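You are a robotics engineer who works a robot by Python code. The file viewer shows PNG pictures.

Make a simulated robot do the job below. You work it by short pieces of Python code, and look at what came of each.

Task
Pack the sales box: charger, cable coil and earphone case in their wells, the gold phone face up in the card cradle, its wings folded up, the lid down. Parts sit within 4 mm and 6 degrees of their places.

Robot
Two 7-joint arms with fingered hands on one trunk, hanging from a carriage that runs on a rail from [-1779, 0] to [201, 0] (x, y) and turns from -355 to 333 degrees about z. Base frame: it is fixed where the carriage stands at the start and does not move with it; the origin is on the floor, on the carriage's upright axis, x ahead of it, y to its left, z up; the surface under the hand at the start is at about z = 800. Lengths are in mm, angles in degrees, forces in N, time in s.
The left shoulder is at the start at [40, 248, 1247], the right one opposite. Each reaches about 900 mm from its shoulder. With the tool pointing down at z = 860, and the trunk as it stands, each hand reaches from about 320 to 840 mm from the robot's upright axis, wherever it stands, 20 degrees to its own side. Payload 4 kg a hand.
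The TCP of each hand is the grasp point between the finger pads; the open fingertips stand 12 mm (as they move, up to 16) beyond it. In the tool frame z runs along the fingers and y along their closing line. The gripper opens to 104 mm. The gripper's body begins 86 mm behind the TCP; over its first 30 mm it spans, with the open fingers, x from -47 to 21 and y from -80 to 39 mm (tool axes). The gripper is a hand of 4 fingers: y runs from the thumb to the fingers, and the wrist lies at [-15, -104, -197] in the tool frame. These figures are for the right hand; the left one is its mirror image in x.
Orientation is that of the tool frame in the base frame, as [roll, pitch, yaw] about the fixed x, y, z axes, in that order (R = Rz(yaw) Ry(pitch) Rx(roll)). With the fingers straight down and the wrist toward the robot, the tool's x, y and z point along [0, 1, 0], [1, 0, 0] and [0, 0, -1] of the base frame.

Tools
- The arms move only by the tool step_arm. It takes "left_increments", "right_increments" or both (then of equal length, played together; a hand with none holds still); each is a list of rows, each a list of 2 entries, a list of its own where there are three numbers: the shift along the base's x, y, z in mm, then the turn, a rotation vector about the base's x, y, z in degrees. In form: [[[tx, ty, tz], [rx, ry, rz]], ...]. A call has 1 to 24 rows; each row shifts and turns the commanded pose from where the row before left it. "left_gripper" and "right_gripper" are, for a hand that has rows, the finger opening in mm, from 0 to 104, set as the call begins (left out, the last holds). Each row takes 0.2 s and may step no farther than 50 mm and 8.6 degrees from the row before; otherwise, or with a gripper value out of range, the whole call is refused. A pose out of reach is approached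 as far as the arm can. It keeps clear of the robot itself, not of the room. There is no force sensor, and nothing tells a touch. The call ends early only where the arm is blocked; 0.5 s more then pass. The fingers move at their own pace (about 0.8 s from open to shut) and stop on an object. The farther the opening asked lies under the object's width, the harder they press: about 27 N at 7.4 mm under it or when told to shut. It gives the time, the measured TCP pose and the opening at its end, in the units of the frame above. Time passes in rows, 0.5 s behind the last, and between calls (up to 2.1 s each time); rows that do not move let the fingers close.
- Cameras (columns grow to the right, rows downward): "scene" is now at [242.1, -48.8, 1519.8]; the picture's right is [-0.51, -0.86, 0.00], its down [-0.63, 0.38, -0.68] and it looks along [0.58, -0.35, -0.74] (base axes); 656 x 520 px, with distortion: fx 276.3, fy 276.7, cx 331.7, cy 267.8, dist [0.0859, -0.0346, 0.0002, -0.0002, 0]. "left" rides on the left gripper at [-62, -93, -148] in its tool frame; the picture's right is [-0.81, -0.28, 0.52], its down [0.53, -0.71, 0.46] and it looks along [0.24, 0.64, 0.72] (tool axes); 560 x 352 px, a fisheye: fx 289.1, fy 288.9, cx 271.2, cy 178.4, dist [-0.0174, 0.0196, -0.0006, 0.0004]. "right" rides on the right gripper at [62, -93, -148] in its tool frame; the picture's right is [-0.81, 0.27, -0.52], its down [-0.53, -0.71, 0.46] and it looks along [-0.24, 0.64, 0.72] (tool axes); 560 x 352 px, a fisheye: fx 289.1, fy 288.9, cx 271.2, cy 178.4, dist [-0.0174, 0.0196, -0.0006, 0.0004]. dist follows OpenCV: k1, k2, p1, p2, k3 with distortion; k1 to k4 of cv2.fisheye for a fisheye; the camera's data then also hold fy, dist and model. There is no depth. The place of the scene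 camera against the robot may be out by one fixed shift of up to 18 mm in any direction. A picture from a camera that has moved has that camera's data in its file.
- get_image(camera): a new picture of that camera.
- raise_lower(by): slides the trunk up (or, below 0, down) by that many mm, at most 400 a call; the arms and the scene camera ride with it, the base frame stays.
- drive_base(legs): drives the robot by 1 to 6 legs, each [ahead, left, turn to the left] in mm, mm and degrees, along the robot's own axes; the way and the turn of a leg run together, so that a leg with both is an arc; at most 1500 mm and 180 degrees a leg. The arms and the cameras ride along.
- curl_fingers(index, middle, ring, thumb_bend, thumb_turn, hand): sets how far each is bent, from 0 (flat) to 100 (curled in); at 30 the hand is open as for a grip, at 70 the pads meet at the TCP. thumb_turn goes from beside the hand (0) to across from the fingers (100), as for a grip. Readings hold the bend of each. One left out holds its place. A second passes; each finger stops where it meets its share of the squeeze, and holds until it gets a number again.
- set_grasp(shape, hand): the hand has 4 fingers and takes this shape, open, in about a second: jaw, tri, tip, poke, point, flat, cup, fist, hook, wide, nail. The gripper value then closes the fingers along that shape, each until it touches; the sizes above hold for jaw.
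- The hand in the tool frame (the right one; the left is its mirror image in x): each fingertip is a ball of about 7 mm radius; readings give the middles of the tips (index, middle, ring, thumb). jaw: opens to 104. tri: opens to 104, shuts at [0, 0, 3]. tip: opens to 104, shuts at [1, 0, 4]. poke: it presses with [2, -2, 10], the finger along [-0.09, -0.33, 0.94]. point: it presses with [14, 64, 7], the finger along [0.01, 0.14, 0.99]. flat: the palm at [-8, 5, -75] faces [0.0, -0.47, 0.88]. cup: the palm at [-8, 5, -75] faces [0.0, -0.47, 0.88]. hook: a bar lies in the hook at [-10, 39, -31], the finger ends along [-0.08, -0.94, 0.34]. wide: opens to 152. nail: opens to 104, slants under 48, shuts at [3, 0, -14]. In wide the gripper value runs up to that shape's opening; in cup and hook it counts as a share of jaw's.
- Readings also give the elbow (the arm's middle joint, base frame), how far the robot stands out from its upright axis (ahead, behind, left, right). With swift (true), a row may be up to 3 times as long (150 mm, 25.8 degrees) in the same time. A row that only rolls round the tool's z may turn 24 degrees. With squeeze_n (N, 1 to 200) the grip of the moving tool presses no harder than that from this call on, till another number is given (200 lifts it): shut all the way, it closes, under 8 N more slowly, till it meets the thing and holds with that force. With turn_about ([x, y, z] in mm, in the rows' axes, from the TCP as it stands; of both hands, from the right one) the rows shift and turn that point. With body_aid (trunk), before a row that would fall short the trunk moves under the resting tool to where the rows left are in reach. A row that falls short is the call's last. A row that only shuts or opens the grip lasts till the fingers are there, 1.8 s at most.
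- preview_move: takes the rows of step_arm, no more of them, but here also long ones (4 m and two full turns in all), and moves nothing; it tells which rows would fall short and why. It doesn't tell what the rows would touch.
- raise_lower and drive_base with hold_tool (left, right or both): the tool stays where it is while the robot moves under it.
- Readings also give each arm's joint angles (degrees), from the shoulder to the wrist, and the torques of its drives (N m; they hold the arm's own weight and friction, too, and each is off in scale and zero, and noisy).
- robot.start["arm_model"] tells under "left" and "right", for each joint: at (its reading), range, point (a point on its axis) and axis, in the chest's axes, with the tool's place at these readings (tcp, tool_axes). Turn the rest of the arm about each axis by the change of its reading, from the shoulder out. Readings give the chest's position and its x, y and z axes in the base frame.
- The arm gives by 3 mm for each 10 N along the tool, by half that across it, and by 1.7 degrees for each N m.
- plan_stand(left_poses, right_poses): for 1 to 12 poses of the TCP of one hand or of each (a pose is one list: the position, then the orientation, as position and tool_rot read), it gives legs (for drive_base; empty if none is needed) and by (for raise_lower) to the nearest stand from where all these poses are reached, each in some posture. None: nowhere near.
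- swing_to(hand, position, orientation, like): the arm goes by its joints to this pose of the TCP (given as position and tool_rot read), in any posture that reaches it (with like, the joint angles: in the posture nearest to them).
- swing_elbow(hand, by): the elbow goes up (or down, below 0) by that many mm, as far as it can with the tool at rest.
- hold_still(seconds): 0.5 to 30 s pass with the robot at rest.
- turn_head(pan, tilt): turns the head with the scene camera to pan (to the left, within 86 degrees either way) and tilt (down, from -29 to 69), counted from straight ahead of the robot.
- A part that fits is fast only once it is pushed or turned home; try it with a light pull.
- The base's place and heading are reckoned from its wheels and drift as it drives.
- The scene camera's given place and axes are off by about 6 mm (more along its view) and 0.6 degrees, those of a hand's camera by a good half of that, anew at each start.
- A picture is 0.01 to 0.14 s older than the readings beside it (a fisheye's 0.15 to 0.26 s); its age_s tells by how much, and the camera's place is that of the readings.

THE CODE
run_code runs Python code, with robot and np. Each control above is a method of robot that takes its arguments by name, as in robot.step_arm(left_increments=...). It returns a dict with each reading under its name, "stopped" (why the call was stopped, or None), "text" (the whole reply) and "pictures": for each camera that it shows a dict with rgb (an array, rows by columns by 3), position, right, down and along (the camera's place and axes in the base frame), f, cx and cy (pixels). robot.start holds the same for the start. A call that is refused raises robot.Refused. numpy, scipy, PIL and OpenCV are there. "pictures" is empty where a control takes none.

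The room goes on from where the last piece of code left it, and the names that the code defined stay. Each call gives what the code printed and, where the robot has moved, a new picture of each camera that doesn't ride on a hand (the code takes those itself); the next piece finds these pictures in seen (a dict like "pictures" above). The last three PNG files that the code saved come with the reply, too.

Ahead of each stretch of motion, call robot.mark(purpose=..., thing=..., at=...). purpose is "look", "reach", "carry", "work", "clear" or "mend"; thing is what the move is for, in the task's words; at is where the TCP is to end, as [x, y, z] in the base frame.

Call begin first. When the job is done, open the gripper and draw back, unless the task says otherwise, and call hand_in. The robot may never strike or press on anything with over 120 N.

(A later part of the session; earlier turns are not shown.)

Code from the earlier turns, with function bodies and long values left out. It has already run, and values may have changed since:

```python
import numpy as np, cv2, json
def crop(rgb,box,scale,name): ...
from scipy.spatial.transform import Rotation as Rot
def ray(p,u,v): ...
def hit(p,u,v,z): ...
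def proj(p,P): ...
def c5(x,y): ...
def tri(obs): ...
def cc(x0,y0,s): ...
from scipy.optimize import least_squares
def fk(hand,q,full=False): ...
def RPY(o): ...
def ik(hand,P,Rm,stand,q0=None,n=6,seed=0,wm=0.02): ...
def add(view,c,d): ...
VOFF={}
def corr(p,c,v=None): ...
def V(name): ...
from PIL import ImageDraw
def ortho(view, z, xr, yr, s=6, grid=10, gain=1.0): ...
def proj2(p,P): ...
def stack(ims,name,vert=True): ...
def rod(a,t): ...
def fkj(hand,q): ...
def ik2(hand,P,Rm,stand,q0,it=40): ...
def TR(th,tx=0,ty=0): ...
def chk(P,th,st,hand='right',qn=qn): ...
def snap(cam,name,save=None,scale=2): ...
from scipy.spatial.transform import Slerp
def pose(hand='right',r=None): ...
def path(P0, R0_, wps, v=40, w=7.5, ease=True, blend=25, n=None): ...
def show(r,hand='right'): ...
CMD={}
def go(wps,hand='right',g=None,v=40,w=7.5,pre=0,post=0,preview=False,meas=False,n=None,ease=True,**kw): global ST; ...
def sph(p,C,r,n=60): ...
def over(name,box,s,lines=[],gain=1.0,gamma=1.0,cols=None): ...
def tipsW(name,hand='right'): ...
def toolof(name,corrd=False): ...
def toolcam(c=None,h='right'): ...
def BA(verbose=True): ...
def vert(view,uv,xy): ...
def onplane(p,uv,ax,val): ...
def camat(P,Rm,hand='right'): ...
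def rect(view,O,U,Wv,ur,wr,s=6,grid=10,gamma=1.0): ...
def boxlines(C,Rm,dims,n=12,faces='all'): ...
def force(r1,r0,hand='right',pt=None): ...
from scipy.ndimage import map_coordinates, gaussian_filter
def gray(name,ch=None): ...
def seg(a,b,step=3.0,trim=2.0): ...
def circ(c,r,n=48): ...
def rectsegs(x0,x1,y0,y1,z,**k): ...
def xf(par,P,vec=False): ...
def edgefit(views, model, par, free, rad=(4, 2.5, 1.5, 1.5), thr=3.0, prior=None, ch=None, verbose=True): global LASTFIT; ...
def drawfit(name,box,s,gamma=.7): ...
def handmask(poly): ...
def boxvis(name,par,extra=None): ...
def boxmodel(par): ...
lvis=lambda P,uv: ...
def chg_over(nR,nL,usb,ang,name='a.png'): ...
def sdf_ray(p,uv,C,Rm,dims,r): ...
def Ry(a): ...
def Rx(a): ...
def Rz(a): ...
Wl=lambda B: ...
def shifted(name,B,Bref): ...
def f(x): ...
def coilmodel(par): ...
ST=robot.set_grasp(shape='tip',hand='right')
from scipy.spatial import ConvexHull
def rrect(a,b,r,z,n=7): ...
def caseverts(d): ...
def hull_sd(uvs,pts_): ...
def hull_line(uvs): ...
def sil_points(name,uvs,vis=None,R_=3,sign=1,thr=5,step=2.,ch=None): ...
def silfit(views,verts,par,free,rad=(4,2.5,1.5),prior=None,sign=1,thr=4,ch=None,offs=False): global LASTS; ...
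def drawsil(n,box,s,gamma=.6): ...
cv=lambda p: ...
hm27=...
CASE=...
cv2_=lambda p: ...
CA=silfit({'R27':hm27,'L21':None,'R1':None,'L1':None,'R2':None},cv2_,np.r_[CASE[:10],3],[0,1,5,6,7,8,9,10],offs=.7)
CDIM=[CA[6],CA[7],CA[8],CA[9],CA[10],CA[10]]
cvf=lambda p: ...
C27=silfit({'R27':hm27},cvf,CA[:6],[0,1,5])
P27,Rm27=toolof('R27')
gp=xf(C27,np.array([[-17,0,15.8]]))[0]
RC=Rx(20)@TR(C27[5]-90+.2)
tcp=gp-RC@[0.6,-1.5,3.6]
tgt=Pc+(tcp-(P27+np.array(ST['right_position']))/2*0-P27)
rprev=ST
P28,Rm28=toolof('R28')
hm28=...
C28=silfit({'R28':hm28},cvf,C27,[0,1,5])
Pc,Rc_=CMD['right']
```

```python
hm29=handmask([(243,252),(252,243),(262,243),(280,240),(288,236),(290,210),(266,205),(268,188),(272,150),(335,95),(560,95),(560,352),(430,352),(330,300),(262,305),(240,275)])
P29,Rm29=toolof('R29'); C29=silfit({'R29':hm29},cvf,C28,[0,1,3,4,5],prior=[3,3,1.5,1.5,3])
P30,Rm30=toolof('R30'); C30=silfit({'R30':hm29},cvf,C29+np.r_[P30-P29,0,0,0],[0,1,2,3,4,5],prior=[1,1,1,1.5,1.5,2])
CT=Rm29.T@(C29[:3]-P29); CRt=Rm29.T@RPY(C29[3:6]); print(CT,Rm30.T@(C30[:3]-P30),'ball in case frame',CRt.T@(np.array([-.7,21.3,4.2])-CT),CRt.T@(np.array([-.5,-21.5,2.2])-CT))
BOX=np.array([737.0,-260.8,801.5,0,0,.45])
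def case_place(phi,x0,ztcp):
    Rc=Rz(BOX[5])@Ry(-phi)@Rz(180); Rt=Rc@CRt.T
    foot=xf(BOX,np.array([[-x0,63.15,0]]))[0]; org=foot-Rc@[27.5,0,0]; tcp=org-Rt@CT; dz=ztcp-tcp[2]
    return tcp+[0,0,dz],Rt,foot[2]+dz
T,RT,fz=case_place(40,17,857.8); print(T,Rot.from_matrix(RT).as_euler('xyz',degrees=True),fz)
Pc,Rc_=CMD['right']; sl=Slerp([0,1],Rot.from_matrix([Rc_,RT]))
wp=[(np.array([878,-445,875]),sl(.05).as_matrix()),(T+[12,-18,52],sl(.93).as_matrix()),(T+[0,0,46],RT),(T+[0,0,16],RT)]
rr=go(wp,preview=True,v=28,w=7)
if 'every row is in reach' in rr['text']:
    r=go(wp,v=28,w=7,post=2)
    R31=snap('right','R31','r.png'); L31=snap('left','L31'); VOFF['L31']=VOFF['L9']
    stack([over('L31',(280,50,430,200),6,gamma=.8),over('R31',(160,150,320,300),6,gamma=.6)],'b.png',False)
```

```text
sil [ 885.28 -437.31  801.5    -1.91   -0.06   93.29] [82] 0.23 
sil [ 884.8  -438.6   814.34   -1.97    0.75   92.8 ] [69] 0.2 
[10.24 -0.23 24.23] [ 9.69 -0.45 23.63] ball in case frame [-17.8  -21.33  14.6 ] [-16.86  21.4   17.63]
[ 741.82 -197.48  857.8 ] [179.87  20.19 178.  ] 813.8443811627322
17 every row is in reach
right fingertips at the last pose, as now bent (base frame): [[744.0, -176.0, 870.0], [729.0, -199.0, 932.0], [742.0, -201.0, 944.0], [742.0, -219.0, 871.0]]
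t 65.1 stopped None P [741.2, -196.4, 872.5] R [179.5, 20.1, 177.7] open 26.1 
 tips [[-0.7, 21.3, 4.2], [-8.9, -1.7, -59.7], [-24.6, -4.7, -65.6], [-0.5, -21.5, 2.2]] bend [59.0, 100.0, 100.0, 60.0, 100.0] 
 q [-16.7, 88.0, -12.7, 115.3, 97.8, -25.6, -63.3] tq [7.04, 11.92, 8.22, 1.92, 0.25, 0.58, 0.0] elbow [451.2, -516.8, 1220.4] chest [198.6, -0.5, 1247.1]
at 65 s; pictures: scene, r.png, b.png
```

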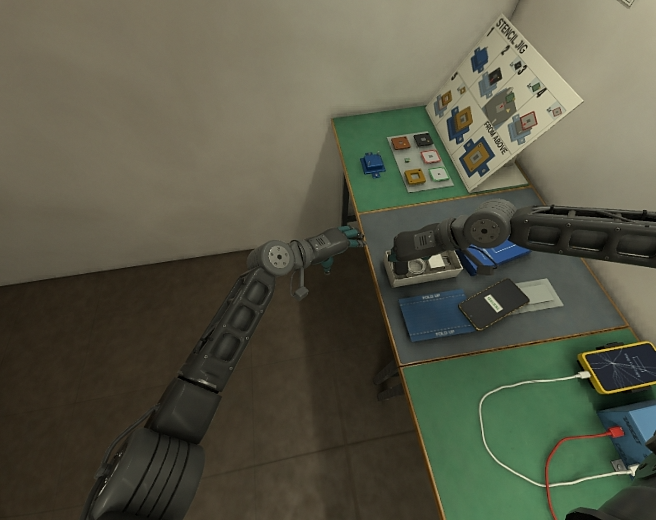

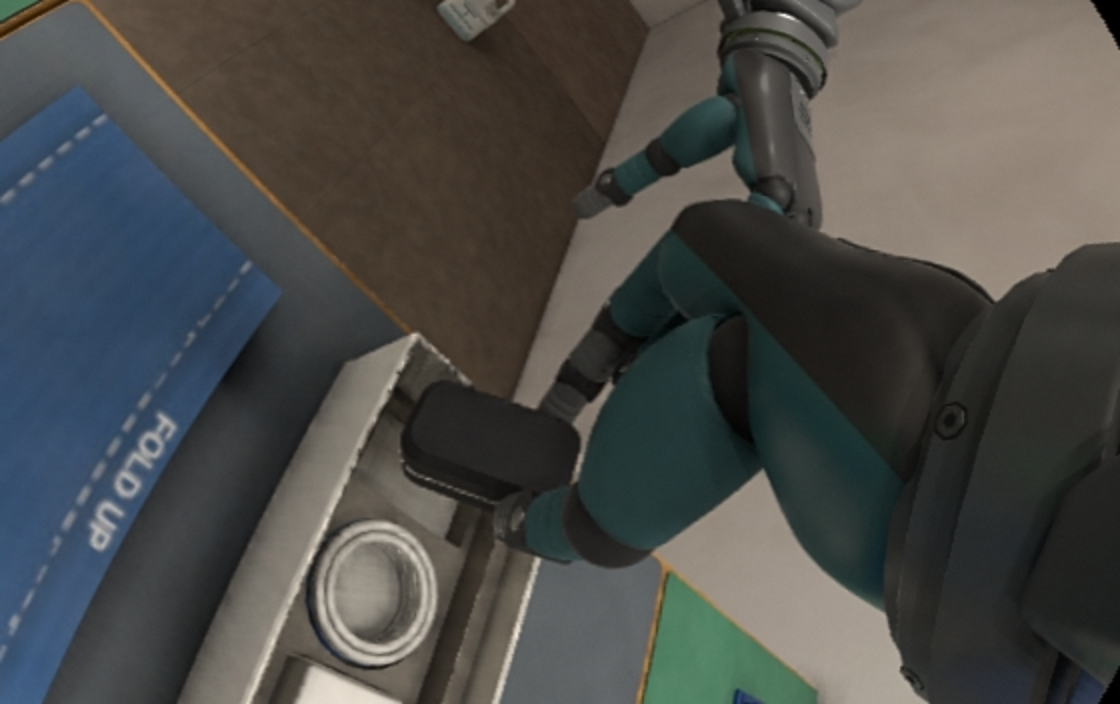

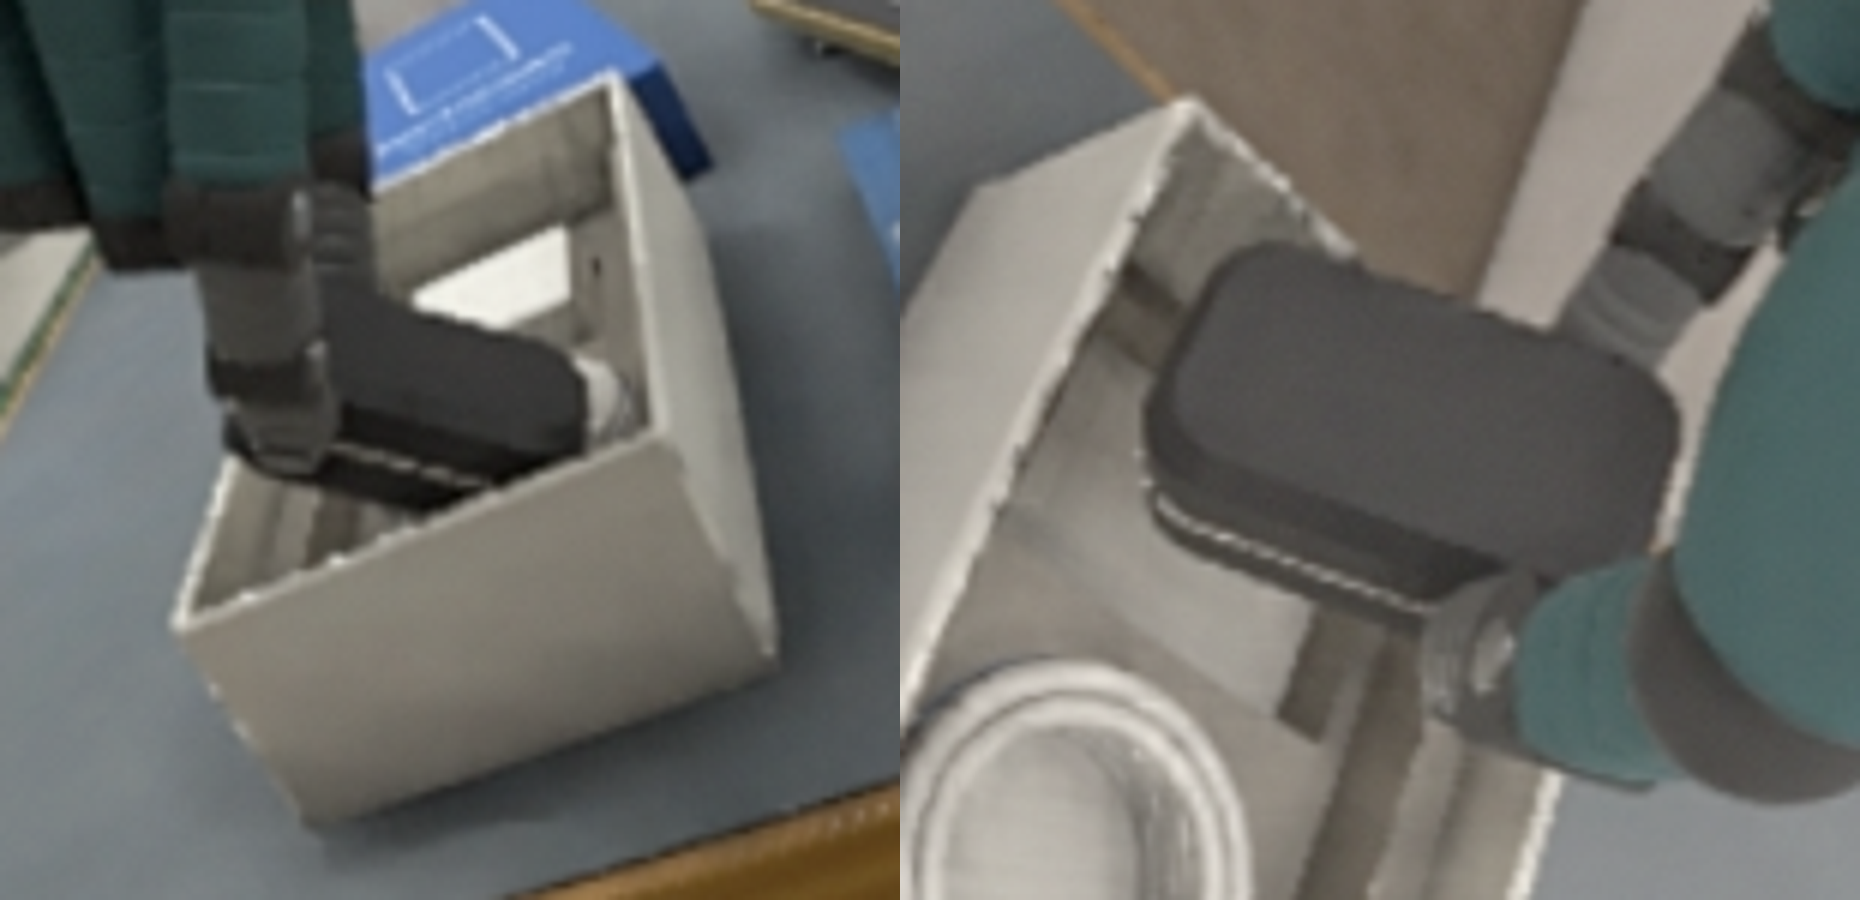

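```python
WELLS=['case']
hm31=handmask([(198,195),(232,185),(268,195),(272,150),(335,95),(560,95),(560,352),(430,352),(330,290),(262,278),(240,256),(198,240)])
def boxmodel2(par):
    M=boxmodel(par); a,b=seg((-43,-86,0),(-43,86,0)); return M
Bq=edgefit({'R31':boxvis('R31',BOX,hm31)},boxmodel,BOX,[0,1,2,5],rad=(5,3,1.5,1.5)); i0=drawfit('R31',(90,150,300,352),4)
BL=edgefit({'L31':lambda P,uv:(P[:,2]>840)&((P[:,1]>-200)|(P[:,0]<700)|((P[:,1]<-340)&(P[:,0]<750)))},boxmodel,BOX,[0,1,2,5],rad=(5,3,1.5,1.5))
P31,Rm31=toolof('R31'); C0=np.r_[P31+Rm31@CT,Rot.from_matrix(Rm31@CRt).as_euler('xyz',degrees=True)]; print(C0)
dR=Bq[:3]-BOX[:3]; VOFF['R31']=np.r_[-dR,0,0,0]; VOFF['L31']=VOFF['L9']+np.r_[BOX[:3]-BL[:3],0,0,0]; C0[:3]-=dR
mL=np.zeros((352,560),np.uint8); cv2.fillPoly(mL,[np.array([(344,96),(385,96),(385,124),(372,126),(352,136),(334,134),(334,128)],np.int32)],1)
visL=lambda uv: mL[np.clip(uv[:,1].round().astype(int),0,351),np.clip(uv[:,0].round().astype(int),0,559)]>0
C31=silfit({'R31':hm29,'L31':visL},cvf,C0,[0,1,2,3,4,5],prior=[2,2,2,3,3,3],rad=(3,2,1.5))
stack([i0,drawsil('R31',(190,180,300,270),6),drawsil('L31',(310,85,390,145),8)],'a.png',False)
for pt in([27.5,0,0],[-27.5,0,0],[27.5,0,22]): print(pt,RPY(BOX[3:6]).T@(xf(C31,np.array([pt]))[0]-BOX[:3]))
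print('dR',dR)
```

```text
fit [ 736.9  -261.6   801.59    0.      0.      0.57] n [78] med 0.19
fit [ 737.43 -258.13  802.05    0.      0.      0.46] n [108] med 0.11
[ 740.27 -196.4   845.99   -0.07   39.93 -179.91]
sil [ 740.28 -196.76  848.03   -2.05   41.83 -182.44] [83, 34] 0.19 
[27.5, 0, 0] [-16.69  65.05  28.19]
[-27.5, 0, 0] [24.25 62.98 64.87]
[27.5, 0, 22] [-31.37  65.    44.57]
dR [-0.1  -0.8   0.09]
at 65 s; pictures: none, as the robot has not moved
```

View /workdir/runs/start0/a.png

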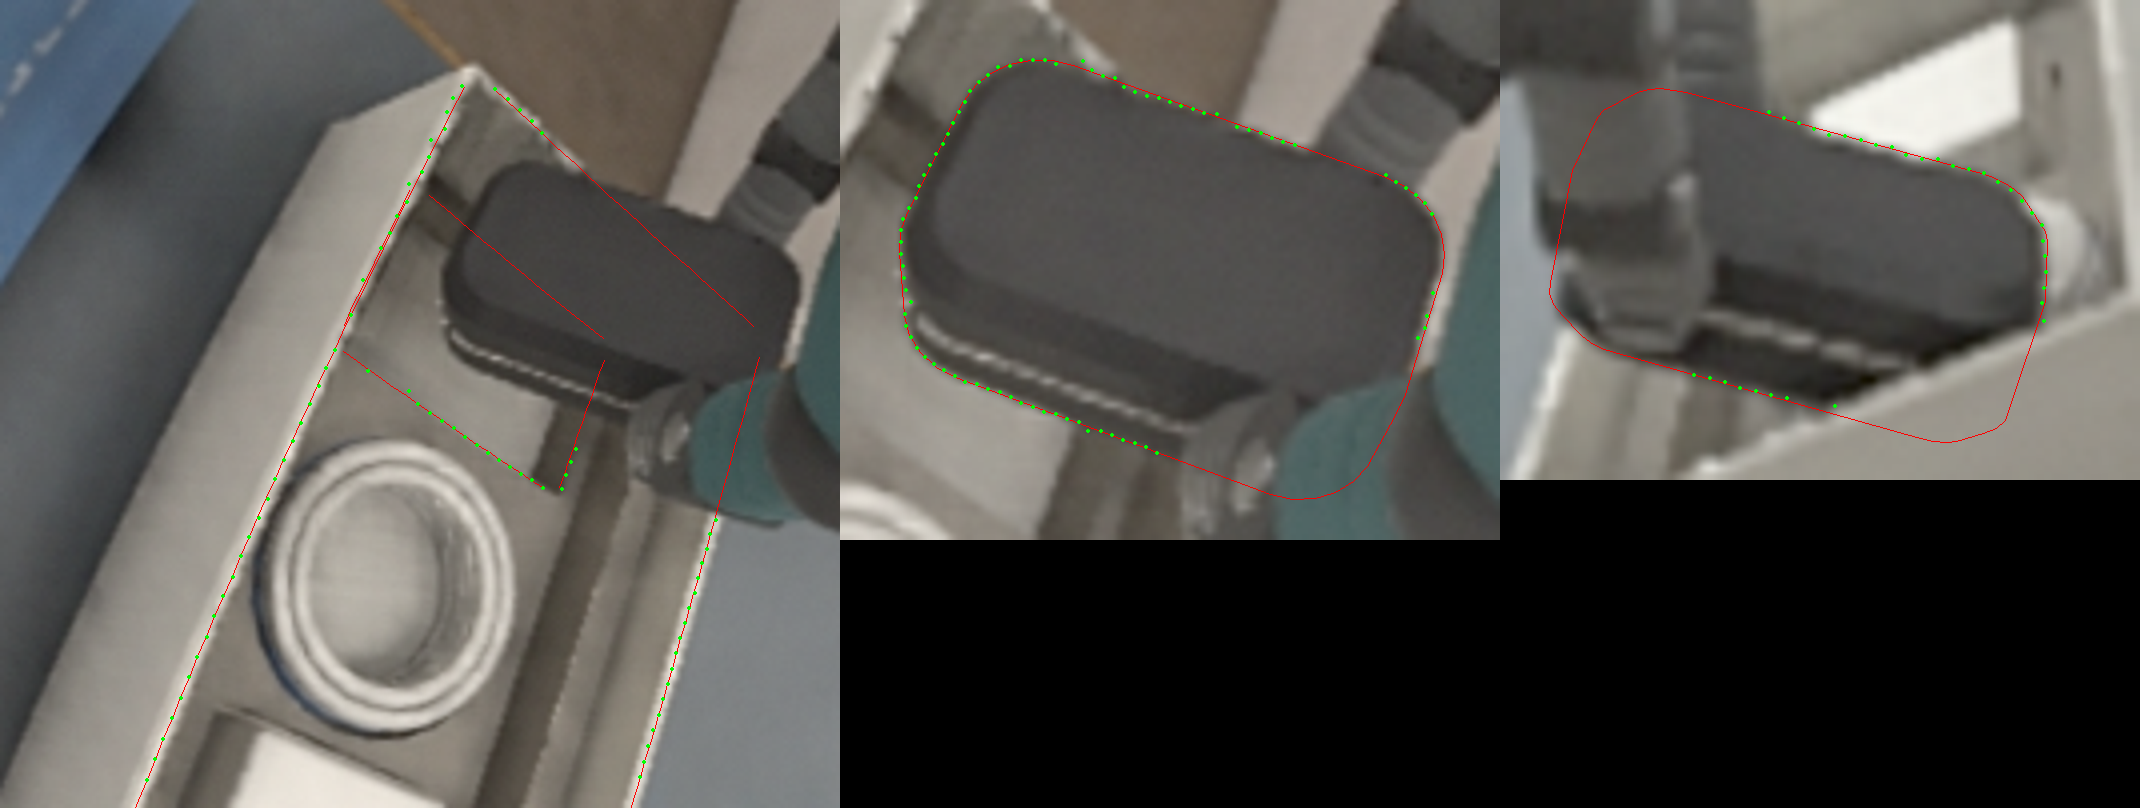

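```python
P31c,Rm31=toolof('R31',True); Rc31=RPY(C31[3:6]); CT=Rm31.T@(C31[:3]-P31c); CRt=Rm31.T@Rc31
T,RT,fz=case_place(41,17,857.6); print(T,fz,Rot.from_matrix(RT).as_euler('xyz',degrees=True))
Pc,Rc_=CMD['right']; dP=T-P31c; dRm=Rot.from_rotvec(.85*Rot.from_matrix(RT@Rm31.T).as_rotvec()).as_matrix(); print(dP,np.degrees(Rot.from_matrix(dRm).as_rotvec()))
rprev=ST
r=go([(Pc+dP*[1,1,.35],dRm@Rc_),(Pc+dP,dRm@Rc_)],v=4,w=2,post=2); print(force(ST,rprev)[0])
R32=snap('right','R32'); L32=snap('left','L32'); VOFF['L32']=VOFF['L31']
Bq=edgefit({'R32':boxvis('R32',BOX,hm31)},boxmodel,BOX,[0,1,2,5],rad=(5,3,1.5,1.5))
BL=edgefit({'L32':lambda P,uv:(P[:,2]>840)&((P[:,1]>-200)&(P[:,0]<730)|(P[:,0]<700)|((P[:,1]<-340)&(P[:,0]<740)))},boxmodel,BOX,[0,2,5],rad=(5,3,1.5,1.5))
VOFF['R32']=np.r_[BOX[:3]-Bq[:3],0,0,0]; P32,Rm32=toolof('R32',True); print('tcp',P32)
C0=np.r_[P32+Rm32@CT,Rot.from_matrix(Rm32@CRt).as_euler('xyz',degrees=True)]
C32=silfit({'R32':hm29},cvf,C0,[0,1,2,3,4,5],prior=[.7,.7,.7,1,1,1],rad=(2,1.5))
for pt in([27.5,0,0],[-27.5,0,0],[27.5,0,22]): print(pt,RPY(BOX[3:6]).T@(xf(C32,np.array([pt]))[0]-BOX[:3]))
stack([over('L32',(280,70,430,200),6,gamma=.8),over('R32',(160,150,320,300),6,gamma=.6)],'c32.png',False)
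```

```text
[ 741.96 -195.68  857.6 ] 815.4801947082793 [-178.55   19.29  179.74]
[  0.3   -0.18 -14.57] [-1.3   0.73  1.3 ]
t 66.8 stopped None P [742.1, -198.0, 859.5] R [-178.6, 19.3, 179.6] open 26.1 
 tips [[-0.7, 21.3, 4.2], [-8.9, -1.7, -59.7], [-24.6, -4.7, -65.6], [-0.3, -22.1, 3.5]] bend [59.0, 100.0, 100.0, 61.0, 100.0] 
 q [-12.7, 81.6, -14.1, 113.3, 92.3, -32.6, -63.4] tq [6.03, 12.99, 8.69, 3.01, 0.26, 0.72, 0.07] elbow [446.4, -514.3, 1187.1] chest [198.6, -0.5, 1247.1]
[ 0.78 -0.52 -1.33]
fit [ 735.82 -260.69  801.42    0.      0.      0.38] n [74] med 0.19
fit [ 737.22 -260.8   801.79    0.      0.      0.43] n [81] med 0.1
tcp [ 742.88 -196.57  858.16]
sil [ 742.07 -198.48  834.03    0.29   41.22 -177.05] [78] 0.18 
[27.5, 0, 0] [-15.11  61.37  14.41]
[-27.5, 0, 0] [26.22 63.18 50.65]
[27.5, 0, 22] [-29.6   60.85  30.96]
at 67 s; pictures: scene, c32.png
```

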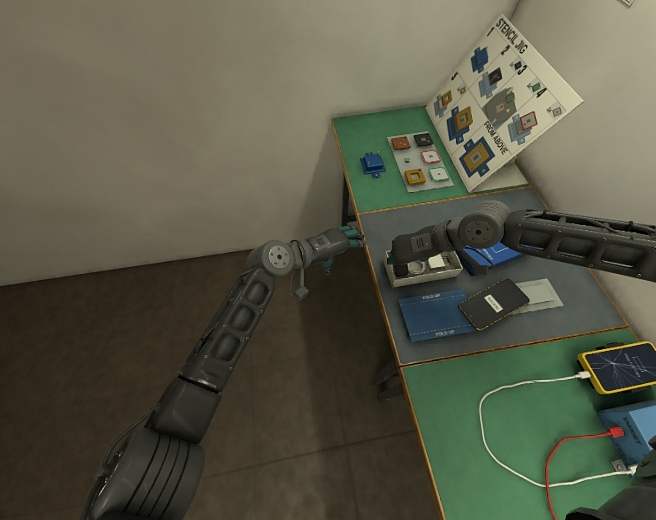

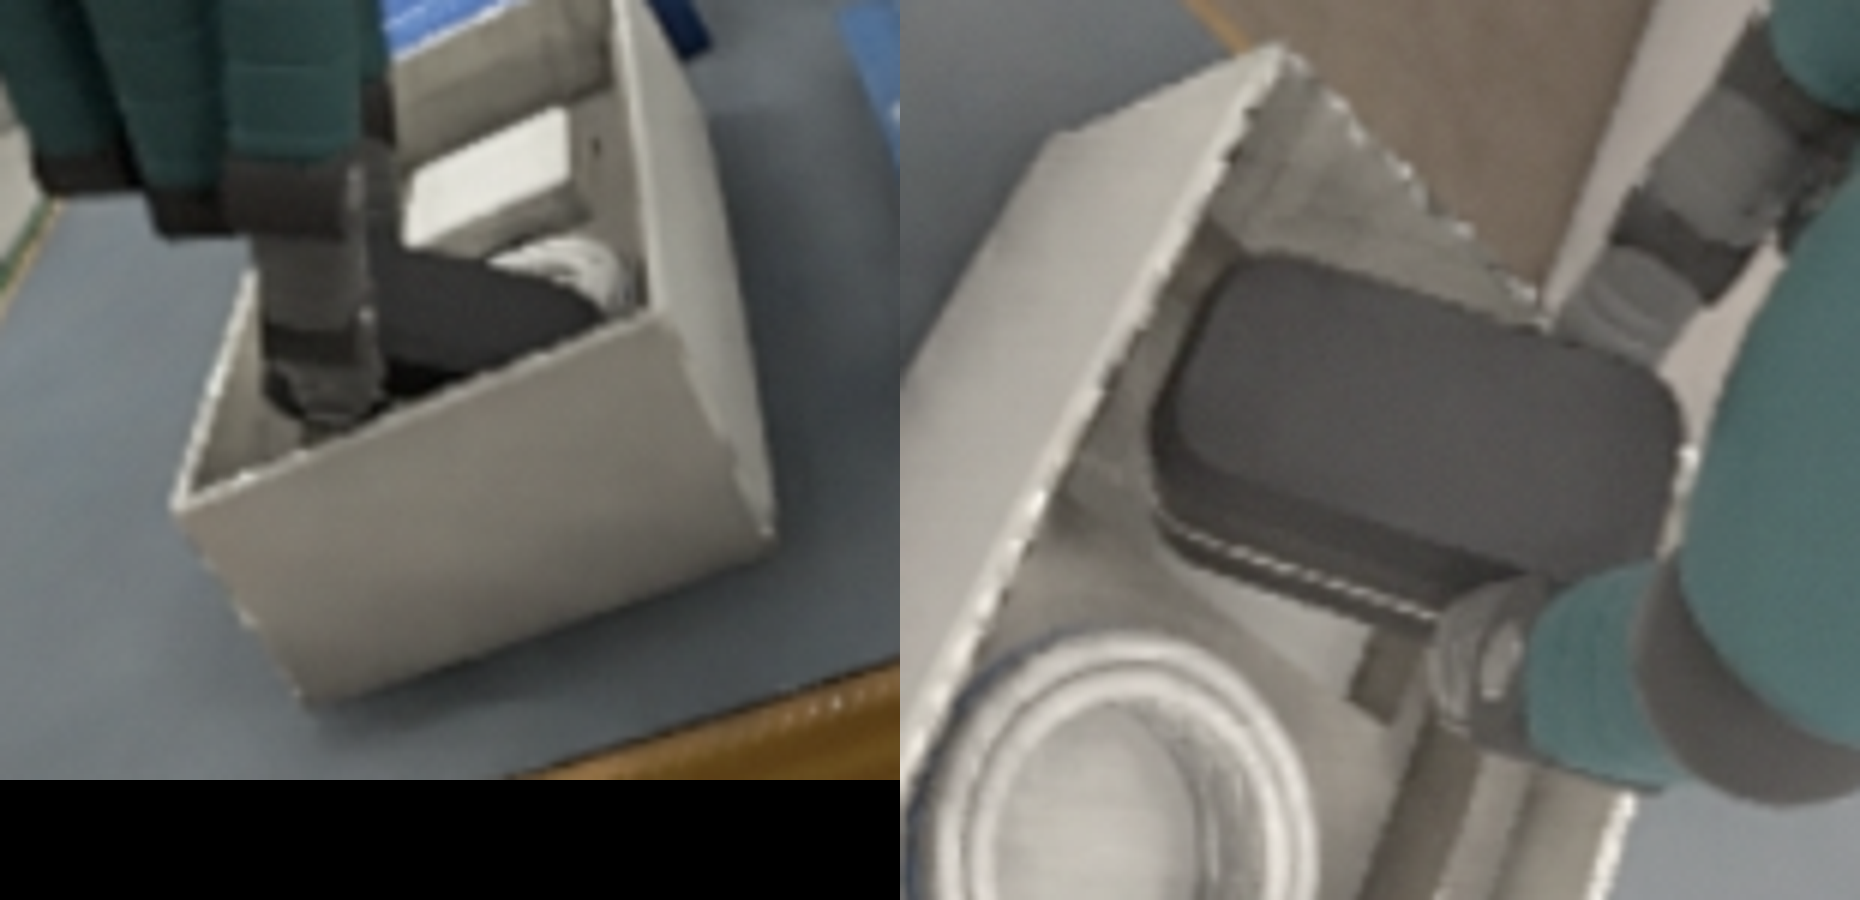

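```python
Wc=[xf(BOX,a) for a,b in rectsegs(-28.5,28.5,45.1,81.2,15.7,trim=0,step=1.5)]
Wv=cvf(C32); n=28
rings=[np.r_[Wv[i*n:(i+1)*n],Wv[i*n:i*n+1]] for i in range(4)]
i1=over('R32',(175,175,300,280),9,[proj(V('R32'),l) for l in Wc+rings],gamma=.5,cols=[(0,255,0)]*4+[(255,0,0)]*4)
i2=over('R32',(175,175,300,280),9,gamma=.5)
i1.save('d1.png'); i2.save('d2.png')
for nm in('R29','R30','R31','R32'):
    Pn,Rn=toolof(nm,True); C0=np.r_[Pn+Rn@CT,Rot.from_matrix(Rn@CRt).as_euler('xyz',degrees=True)]
    Cn=silfit({nm:hm29},cvf,C0,[0,1,2,3,4,5],prior=[2,2,2,3,3,3],rad=(3,2,1.5))
    print(nm,'foot in tool',Rn.T@(xf(Cn,np.array([[27.5,0,0]]))[0]-Pn),'rear',Rn.T@(xf(Cn,np.array([[-17,0,16]]))[0]-Pn))
print(RPY(BOX[3:6]).T@(xf(Cn,np.array([[27.5,0,0]]))[0]-BOX[:3]))
```

```text
sil [ 883.94 -437.99  803.53   -1.22    0.53   92.47] [80] 0.19 
R29 foot in tool [36.09 -2.11 31.69] rear [-0.02 -1.47  1.16]
sil [ 884.09 -439.06  815.22   -1.3     1.94   91.63] [69] 0.12 
R30 foot in tool [35.11 -1.26 32.87] rear [-0.26 -1.33  1.48]
sil [ 740.44 -196.63  847.75   -1.75   41.94  177.51] [82] 0.17 
R31 foot in tool [35.03 -1.22 32.75] rear [-0.33 -1.67  1.36]
sil [ 742.08 -198.74  833.95    2.72   41.01 -176.49] [77] 0.18 
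R32 foot in tool [34.28 -2.69 32.85] rear [-1.08 -1.22  1.47]
[-15.16  60.91  14.4 ]
at 67 s; pictures: d1.png, d2.png
```

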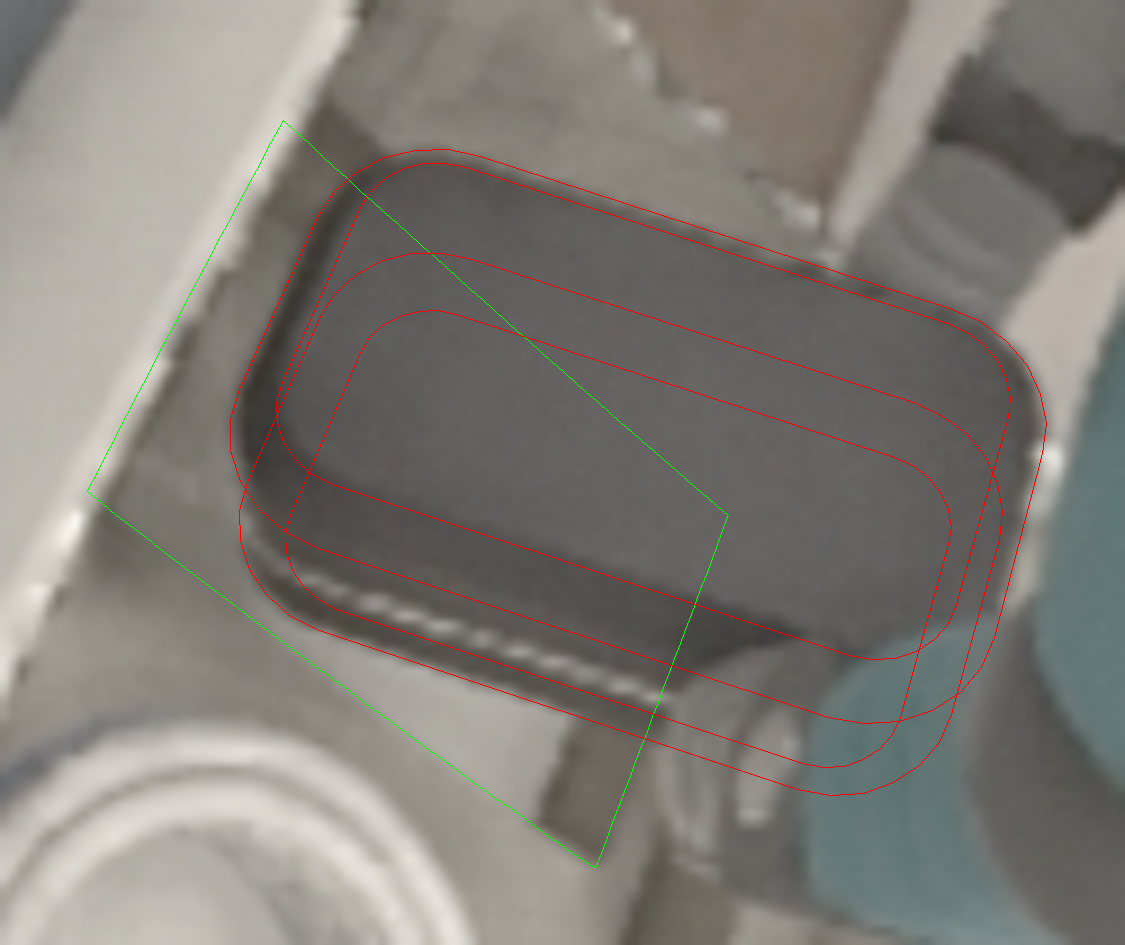

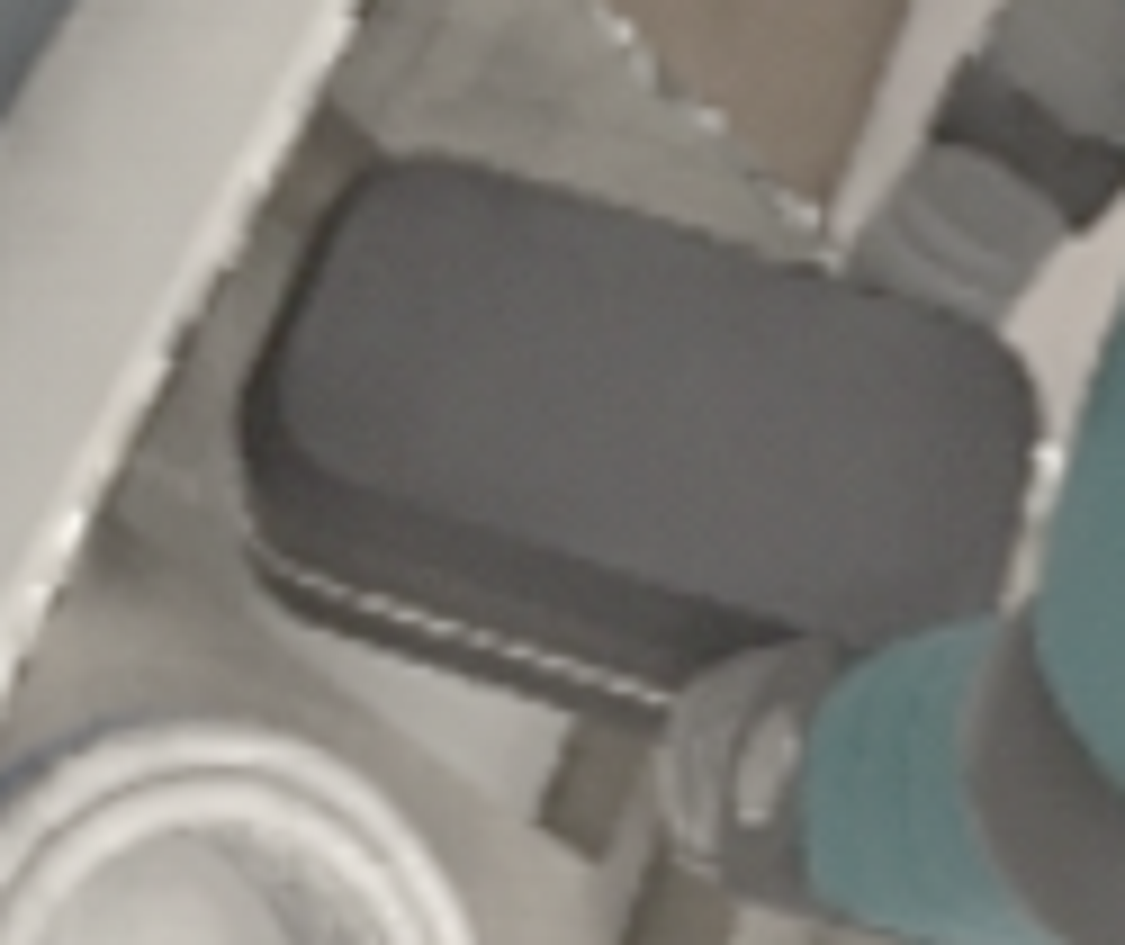

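```python
Pc,Rc_=CMD['right']
r=go([(Pc+[-1.7,0.8,-0.3],Rz(-2.3)@Rc_)],v=2,w=1.5,post=1)
R33=snap('right','R33')
Bq=edgefit({'R33':boxvis('R33',BOX,hm31)},boxmodel,BOX,[0,1,2,5],rad=(5,3,1.5,1.5)); VOFF['R33']=np.r_[BOX[:3]-Bq[:3],0,0,0]
Pn,Rn=toolof('R33',True); C0=np.r_[Pn+Rn@CT,Rot.from_matrix(Rn@CRt).as_euler('xyz',degrees=True)]
Cn=silfit({'R33':hm29},cvf,C0,[0,1,2,3,4,5],prior=[1,1,1,1.5,1.5,1.5],rad=(3,2,1.5))
ft,re=[Rz(-Bq[5])@(xf(Cn,np.array([pt]))[0]-BOX[:3]) for pt in([27.5,0,0],[-27.5,0,0])]; print(ft,re)
if abs(ft[1]-63.15)<0.9 and abs(re[1]-63.15)<1.5:
    robot.mark(purpose='clear',thing='earphone case',at=[741,-196,858])
    r=go([],g=46,post=3)
R34=snap('right','R34'); L34=snap('left','L34'); VOFF['L34']=VOFF['L31']
stack([over('L34',(280,70,430,200),6,gamma=.8),over('R34',(160,150,320,300),6,gamma=.6)],'c34.png',False)
```

```text
t 67.9 stopped None P [739.8, -196.2, 859.4] R [-178.7, 19.3, 177.5] open 26.2 
 tips [[-0.7, 21.3, 4.2], [-8.9, -1.7, -59.7], [-24.6, -4.7, -65.6], [0.1, -21.4, 3.7]] bend [59.0, 100.0, 100.0, 60.0, 100.0] 
 q [-13.3, 82.6, -14.4, 114.6, 89.0, -30.5, -58.0] tq [6.05, 12.6, 8.34, 2.85, 0.11, 0.73, 0.05] elbow [449.2, -516.7, 1191.8] chest [198.7, -0.5, 1247.1]
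fit [ 735.75 -261.63  802.01    0.      0.      0.31] n [74] med 0.15
sil [ 738.74 -197.31  833.51    0.08   45.79  177.05] [73] 0.23 
[-17.06  64.57  12.3 ] [21.23 62.39 51.73]
at 68 s; pictures: scene, c34.png
```

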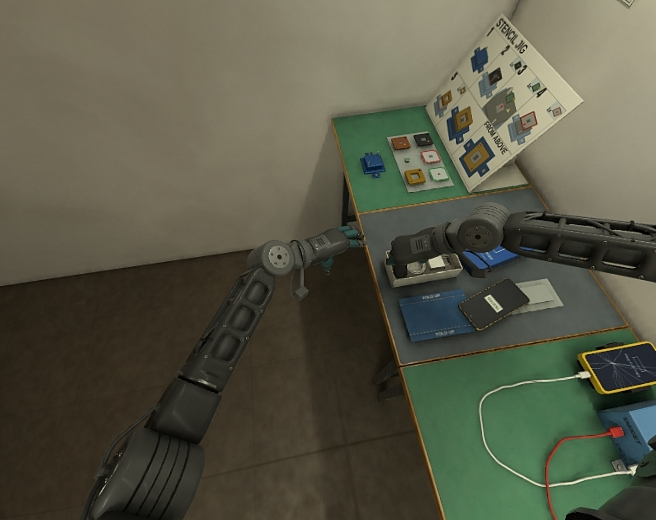

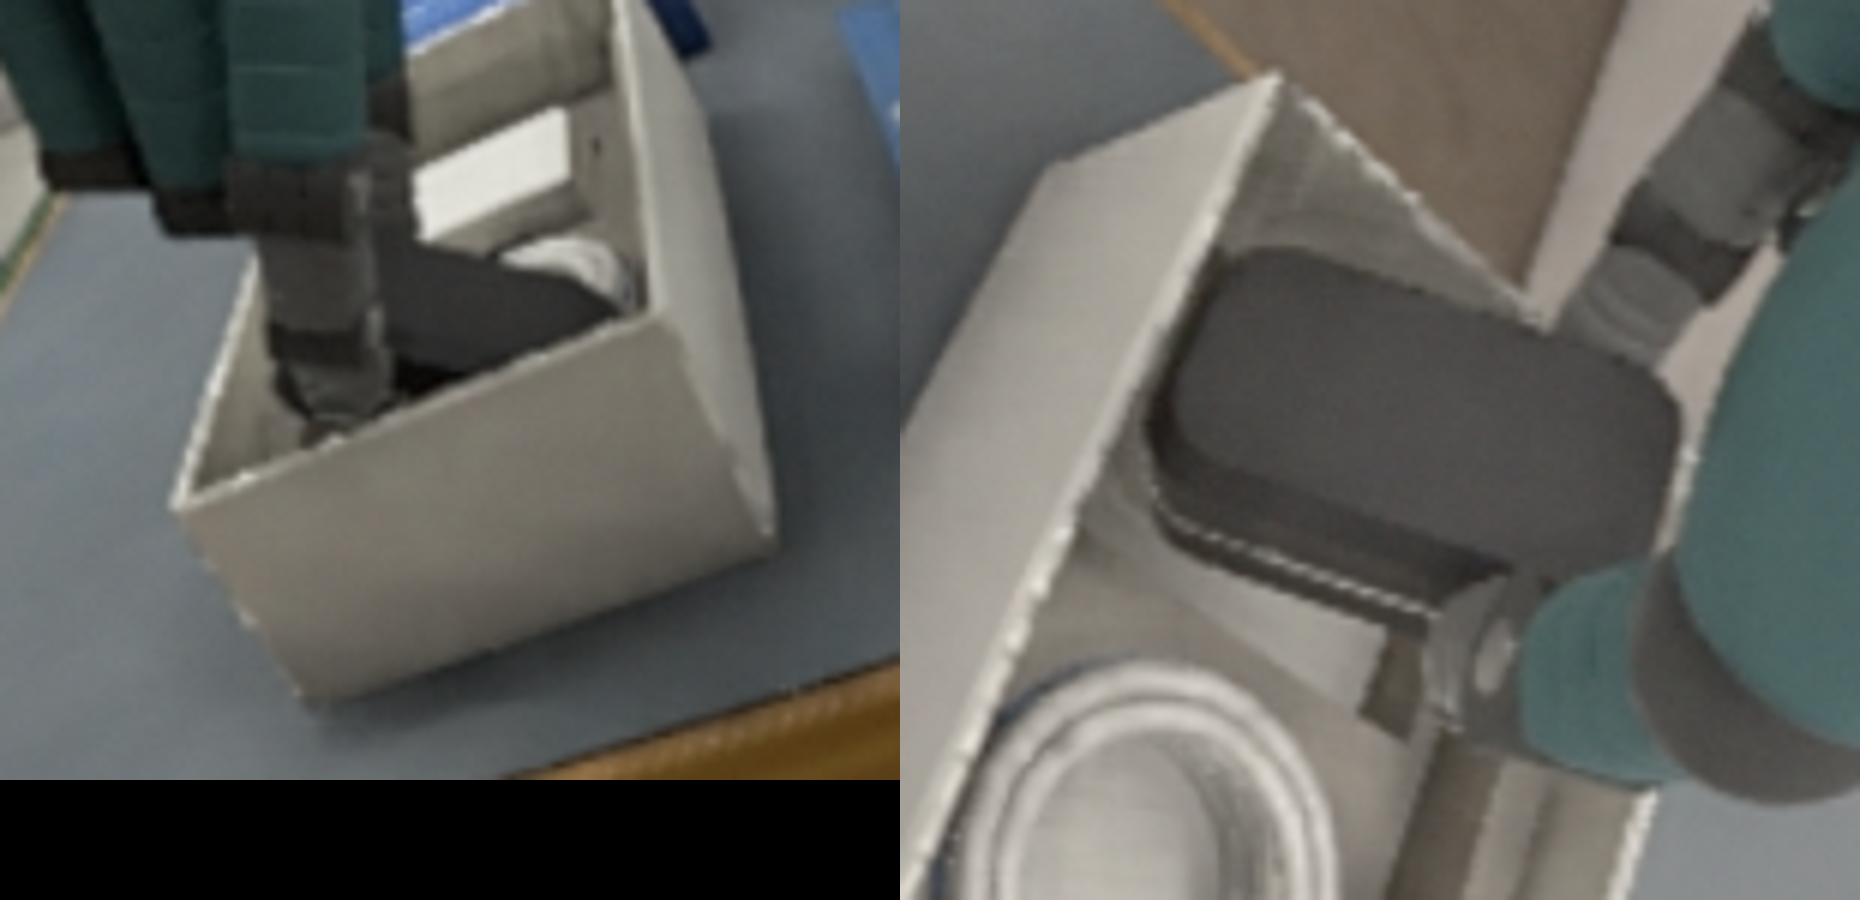

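```python
robot.mark(purpose='clear',thing='earphone case',at=[740,-196,859])
Pc,Rc_=CMD['right']
r=go([(Pc+[0,-0.5,-0.3],Rc_)],v=2)
r=go([],g=46,post=3)
R35=snap('right','R35'); L35=snap('left','L35'); VOFF['L35']=VOFF['L31']
stack([over('L35',(280,70,430,200),6,gamma=.8),over('R35',(160,150,320,300),6,gamma=.6)],'c35.png',False)
```

```text
t 68.2 stopped None P [739.8, -196.2, 859.4] R [-178.7, 19.3, 177.5] open 26.2 
 tips [[-0.7, 21.3, 4.2], [-8.9, -1.7, -59.7], [-24.6, -4.7, -65.6], [0.1, -21.4, 3.7]] bend [59.0, 100.0, 100.0, 60.0, 100.0] 
 q [-13.3, 82.6, -14.4, 114.6, 89.0, -30.5, -58.1] tq [6.32, 11.82, 8.41, 2.65, 0.2, 0.61, -0.02] elbow [449.2, -516.7, 1191.8] chest [198.6, -0.5, 1247.1]
t 69.6 stopped None P [739.3, -194.7, 856.5] R [-178.7, 19.3, 177.5] open 47.6 
 tips [[0.6, 29.9, 4.8], [-9.3, -3.4, -47.7], [-24.7, -6.8, -56.1], [-0.1, -30.8, 3.9]] bend [52.0, 93.0, 95.0, 51.0, 100.0] 
 q [-13.2, 82.4, -14.5, 114.5, 88.9, -30.7, -58.1] tq [6.22, 12.7, 8.17, 2.86, 0.18, 0.64, 0.04] elbow [447.2, -517.4, 1190.3] chest [198.7, -0.5, 1247.1]
at 70 s; pictures: scene, c35.png
```

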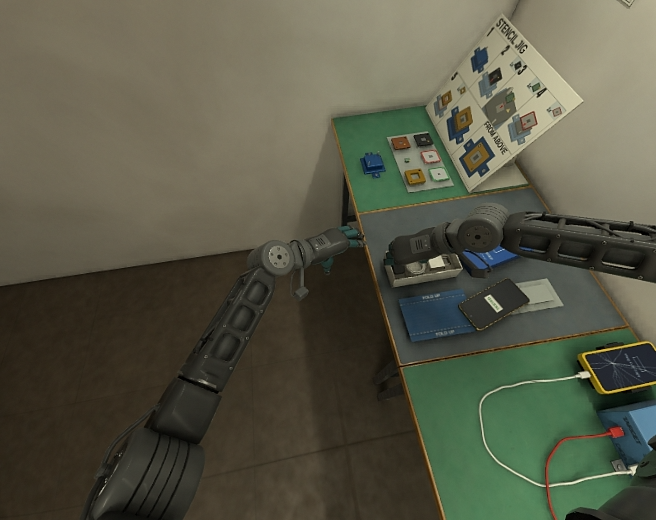

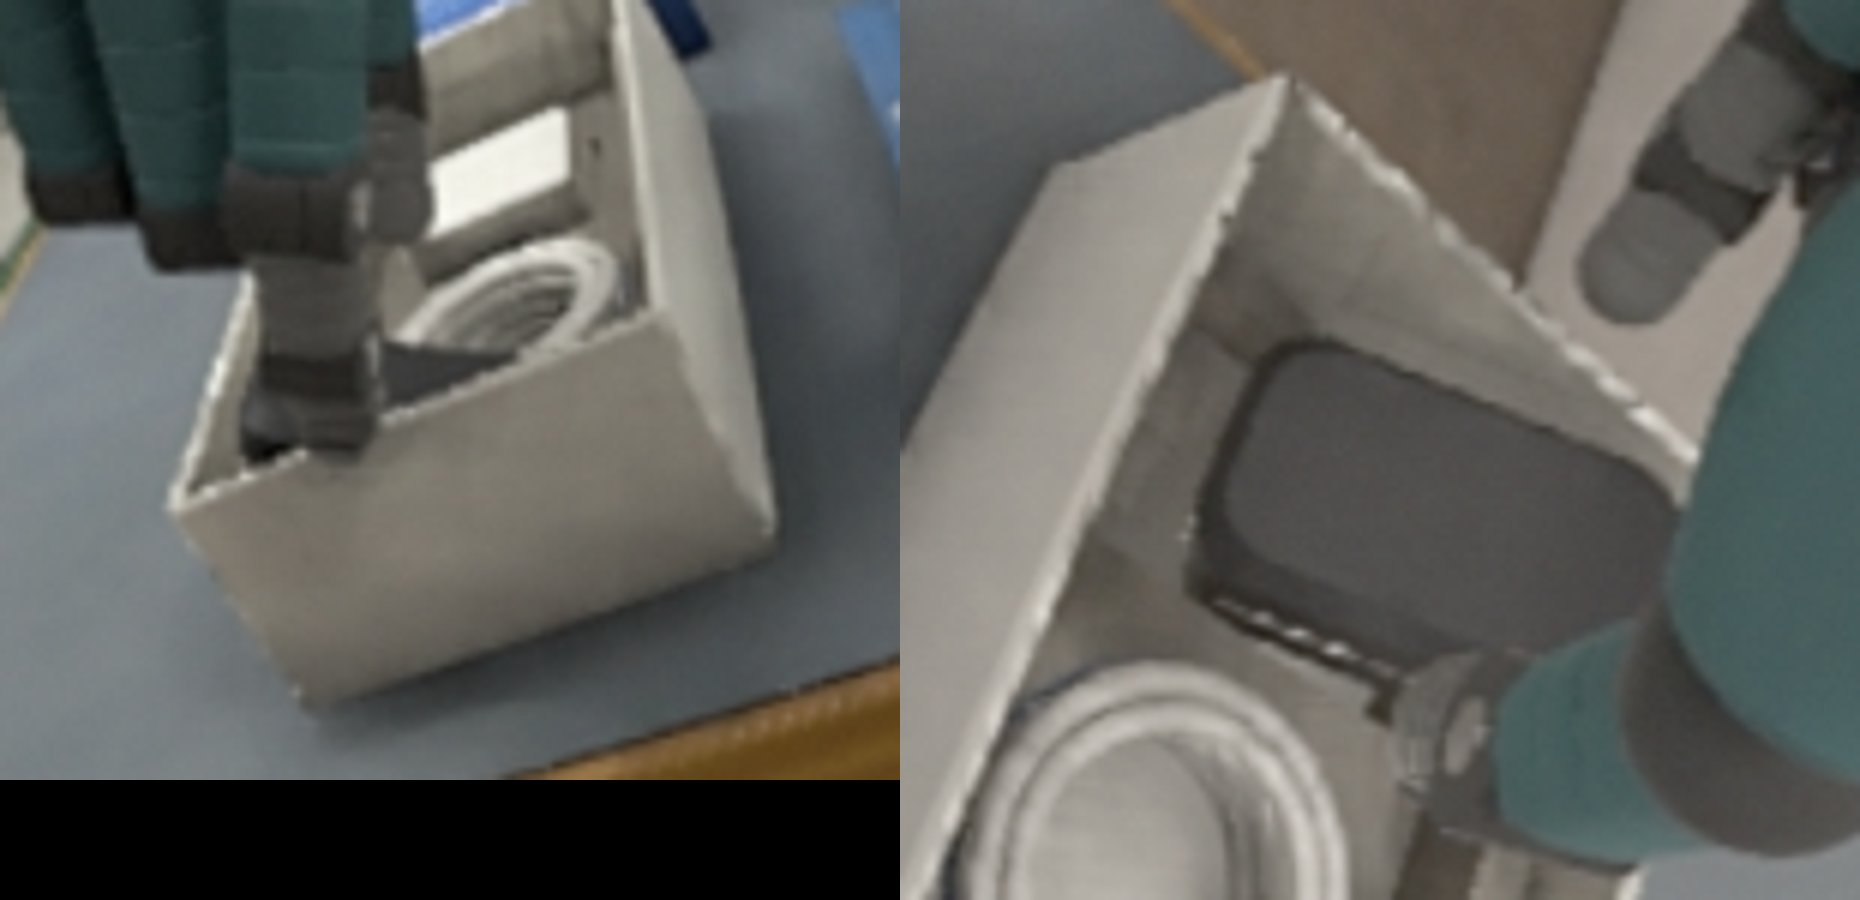

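```python
hm35=handmask([(205,205),(230,200),(262,195),(272,150),(335,95),(560,95),(560,352),(430,352),(330,300),(262,295),(238,275),(205,255)])
Bq=edgefit({'R35':boxvis('R35',BOX,hm35)},boxmodel,BOX,[0,1,2,5],rad=(5,3,1.5,1.5)); VOFF['R35']=np.r_[BOX[:3]-Bq[:3],0,0,0]
hmc=handmask([(243,260),(252,255),(270,255),(284,245),(287,225),(300,180),(335,95),(560,95),(560,352),(430,352),(330,300),(262,305),(238,285),(236,262)])
def leaning(p):
    Rc=Rz(BOX[5]+p[3])@Ry(-p[2])@Rz(180); foot=xf(BOX,np.array([[p[0],p[1],p[4]]]))[0]
    return foot+(caseverts(CDIM)-[27.5,0,0])@Rc.T
c35=cc(160,150,6); S35=[c35(a-900,b) for a,b in[(1320,338),(1290,345),(1260,370),(1225,425),(1198,500),(1186,560),(1190,595),(1225,622),(1300,657),(1360,682),(1400,364),(1500,405),(1600,448),(1650,475),(1672,503)]]
cl35=cc(280,70,6); SL35=[cl35(*a) for a in[(390,343),(450,349),(515,357),(250,400),(240,440),(246,458)]]
def f(x): W=leaning(x); return np.r_[hull_sd(proj2(V('R35'),W),S35),hull_sd(proj2(V('L35'),W),SL35),x[3]/3]
s_=least_squares(f,[-14,63,30,0,2],loss='soft_l1',f_scale=.4); print(s_.x,s_.fun.round(1)); LEAN=s_.x
W=leaning(LEAN); Wb=(W-BOX[:3])@RPY(BOX[3:6]); print('max x pt',Wb[Wb[:,0].argmax()],'top pt',Wb[Wb[:,2].argmax()],'low',Wb[Wb[:,2].argmin()])
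stack([over('L35',(300,100,400,170),8,[hull_line(proj2(V('L35'),W))],gamma=.7),over('R35',(185,185,305,285),8,[hull_line(proj2(V('R35'),W))],gamma=.5)],'c36.png',False)
```

```text
fit [ 737.53 -262.16  802.46    0.      0.      0.5 ] n [59] med 0.18
[-6.91 63.23 30.87  0.2   4.7 ] [-0.4 -0.9 -1.   0.6 -0.2 -1.1 -0.  -0.8 -0.2 -0.  -0.1  0.2  0.1 -0.1 -0.2  0.3  0.2 -0.2 -1.8 -1.  -1.9  0.1]
max x pt [38.97 55.69 36.1 ] top pt [26.46 55.65 50.35] low [-4.34 55.54  6.22]
at 70 s; pictures: c36.png
```

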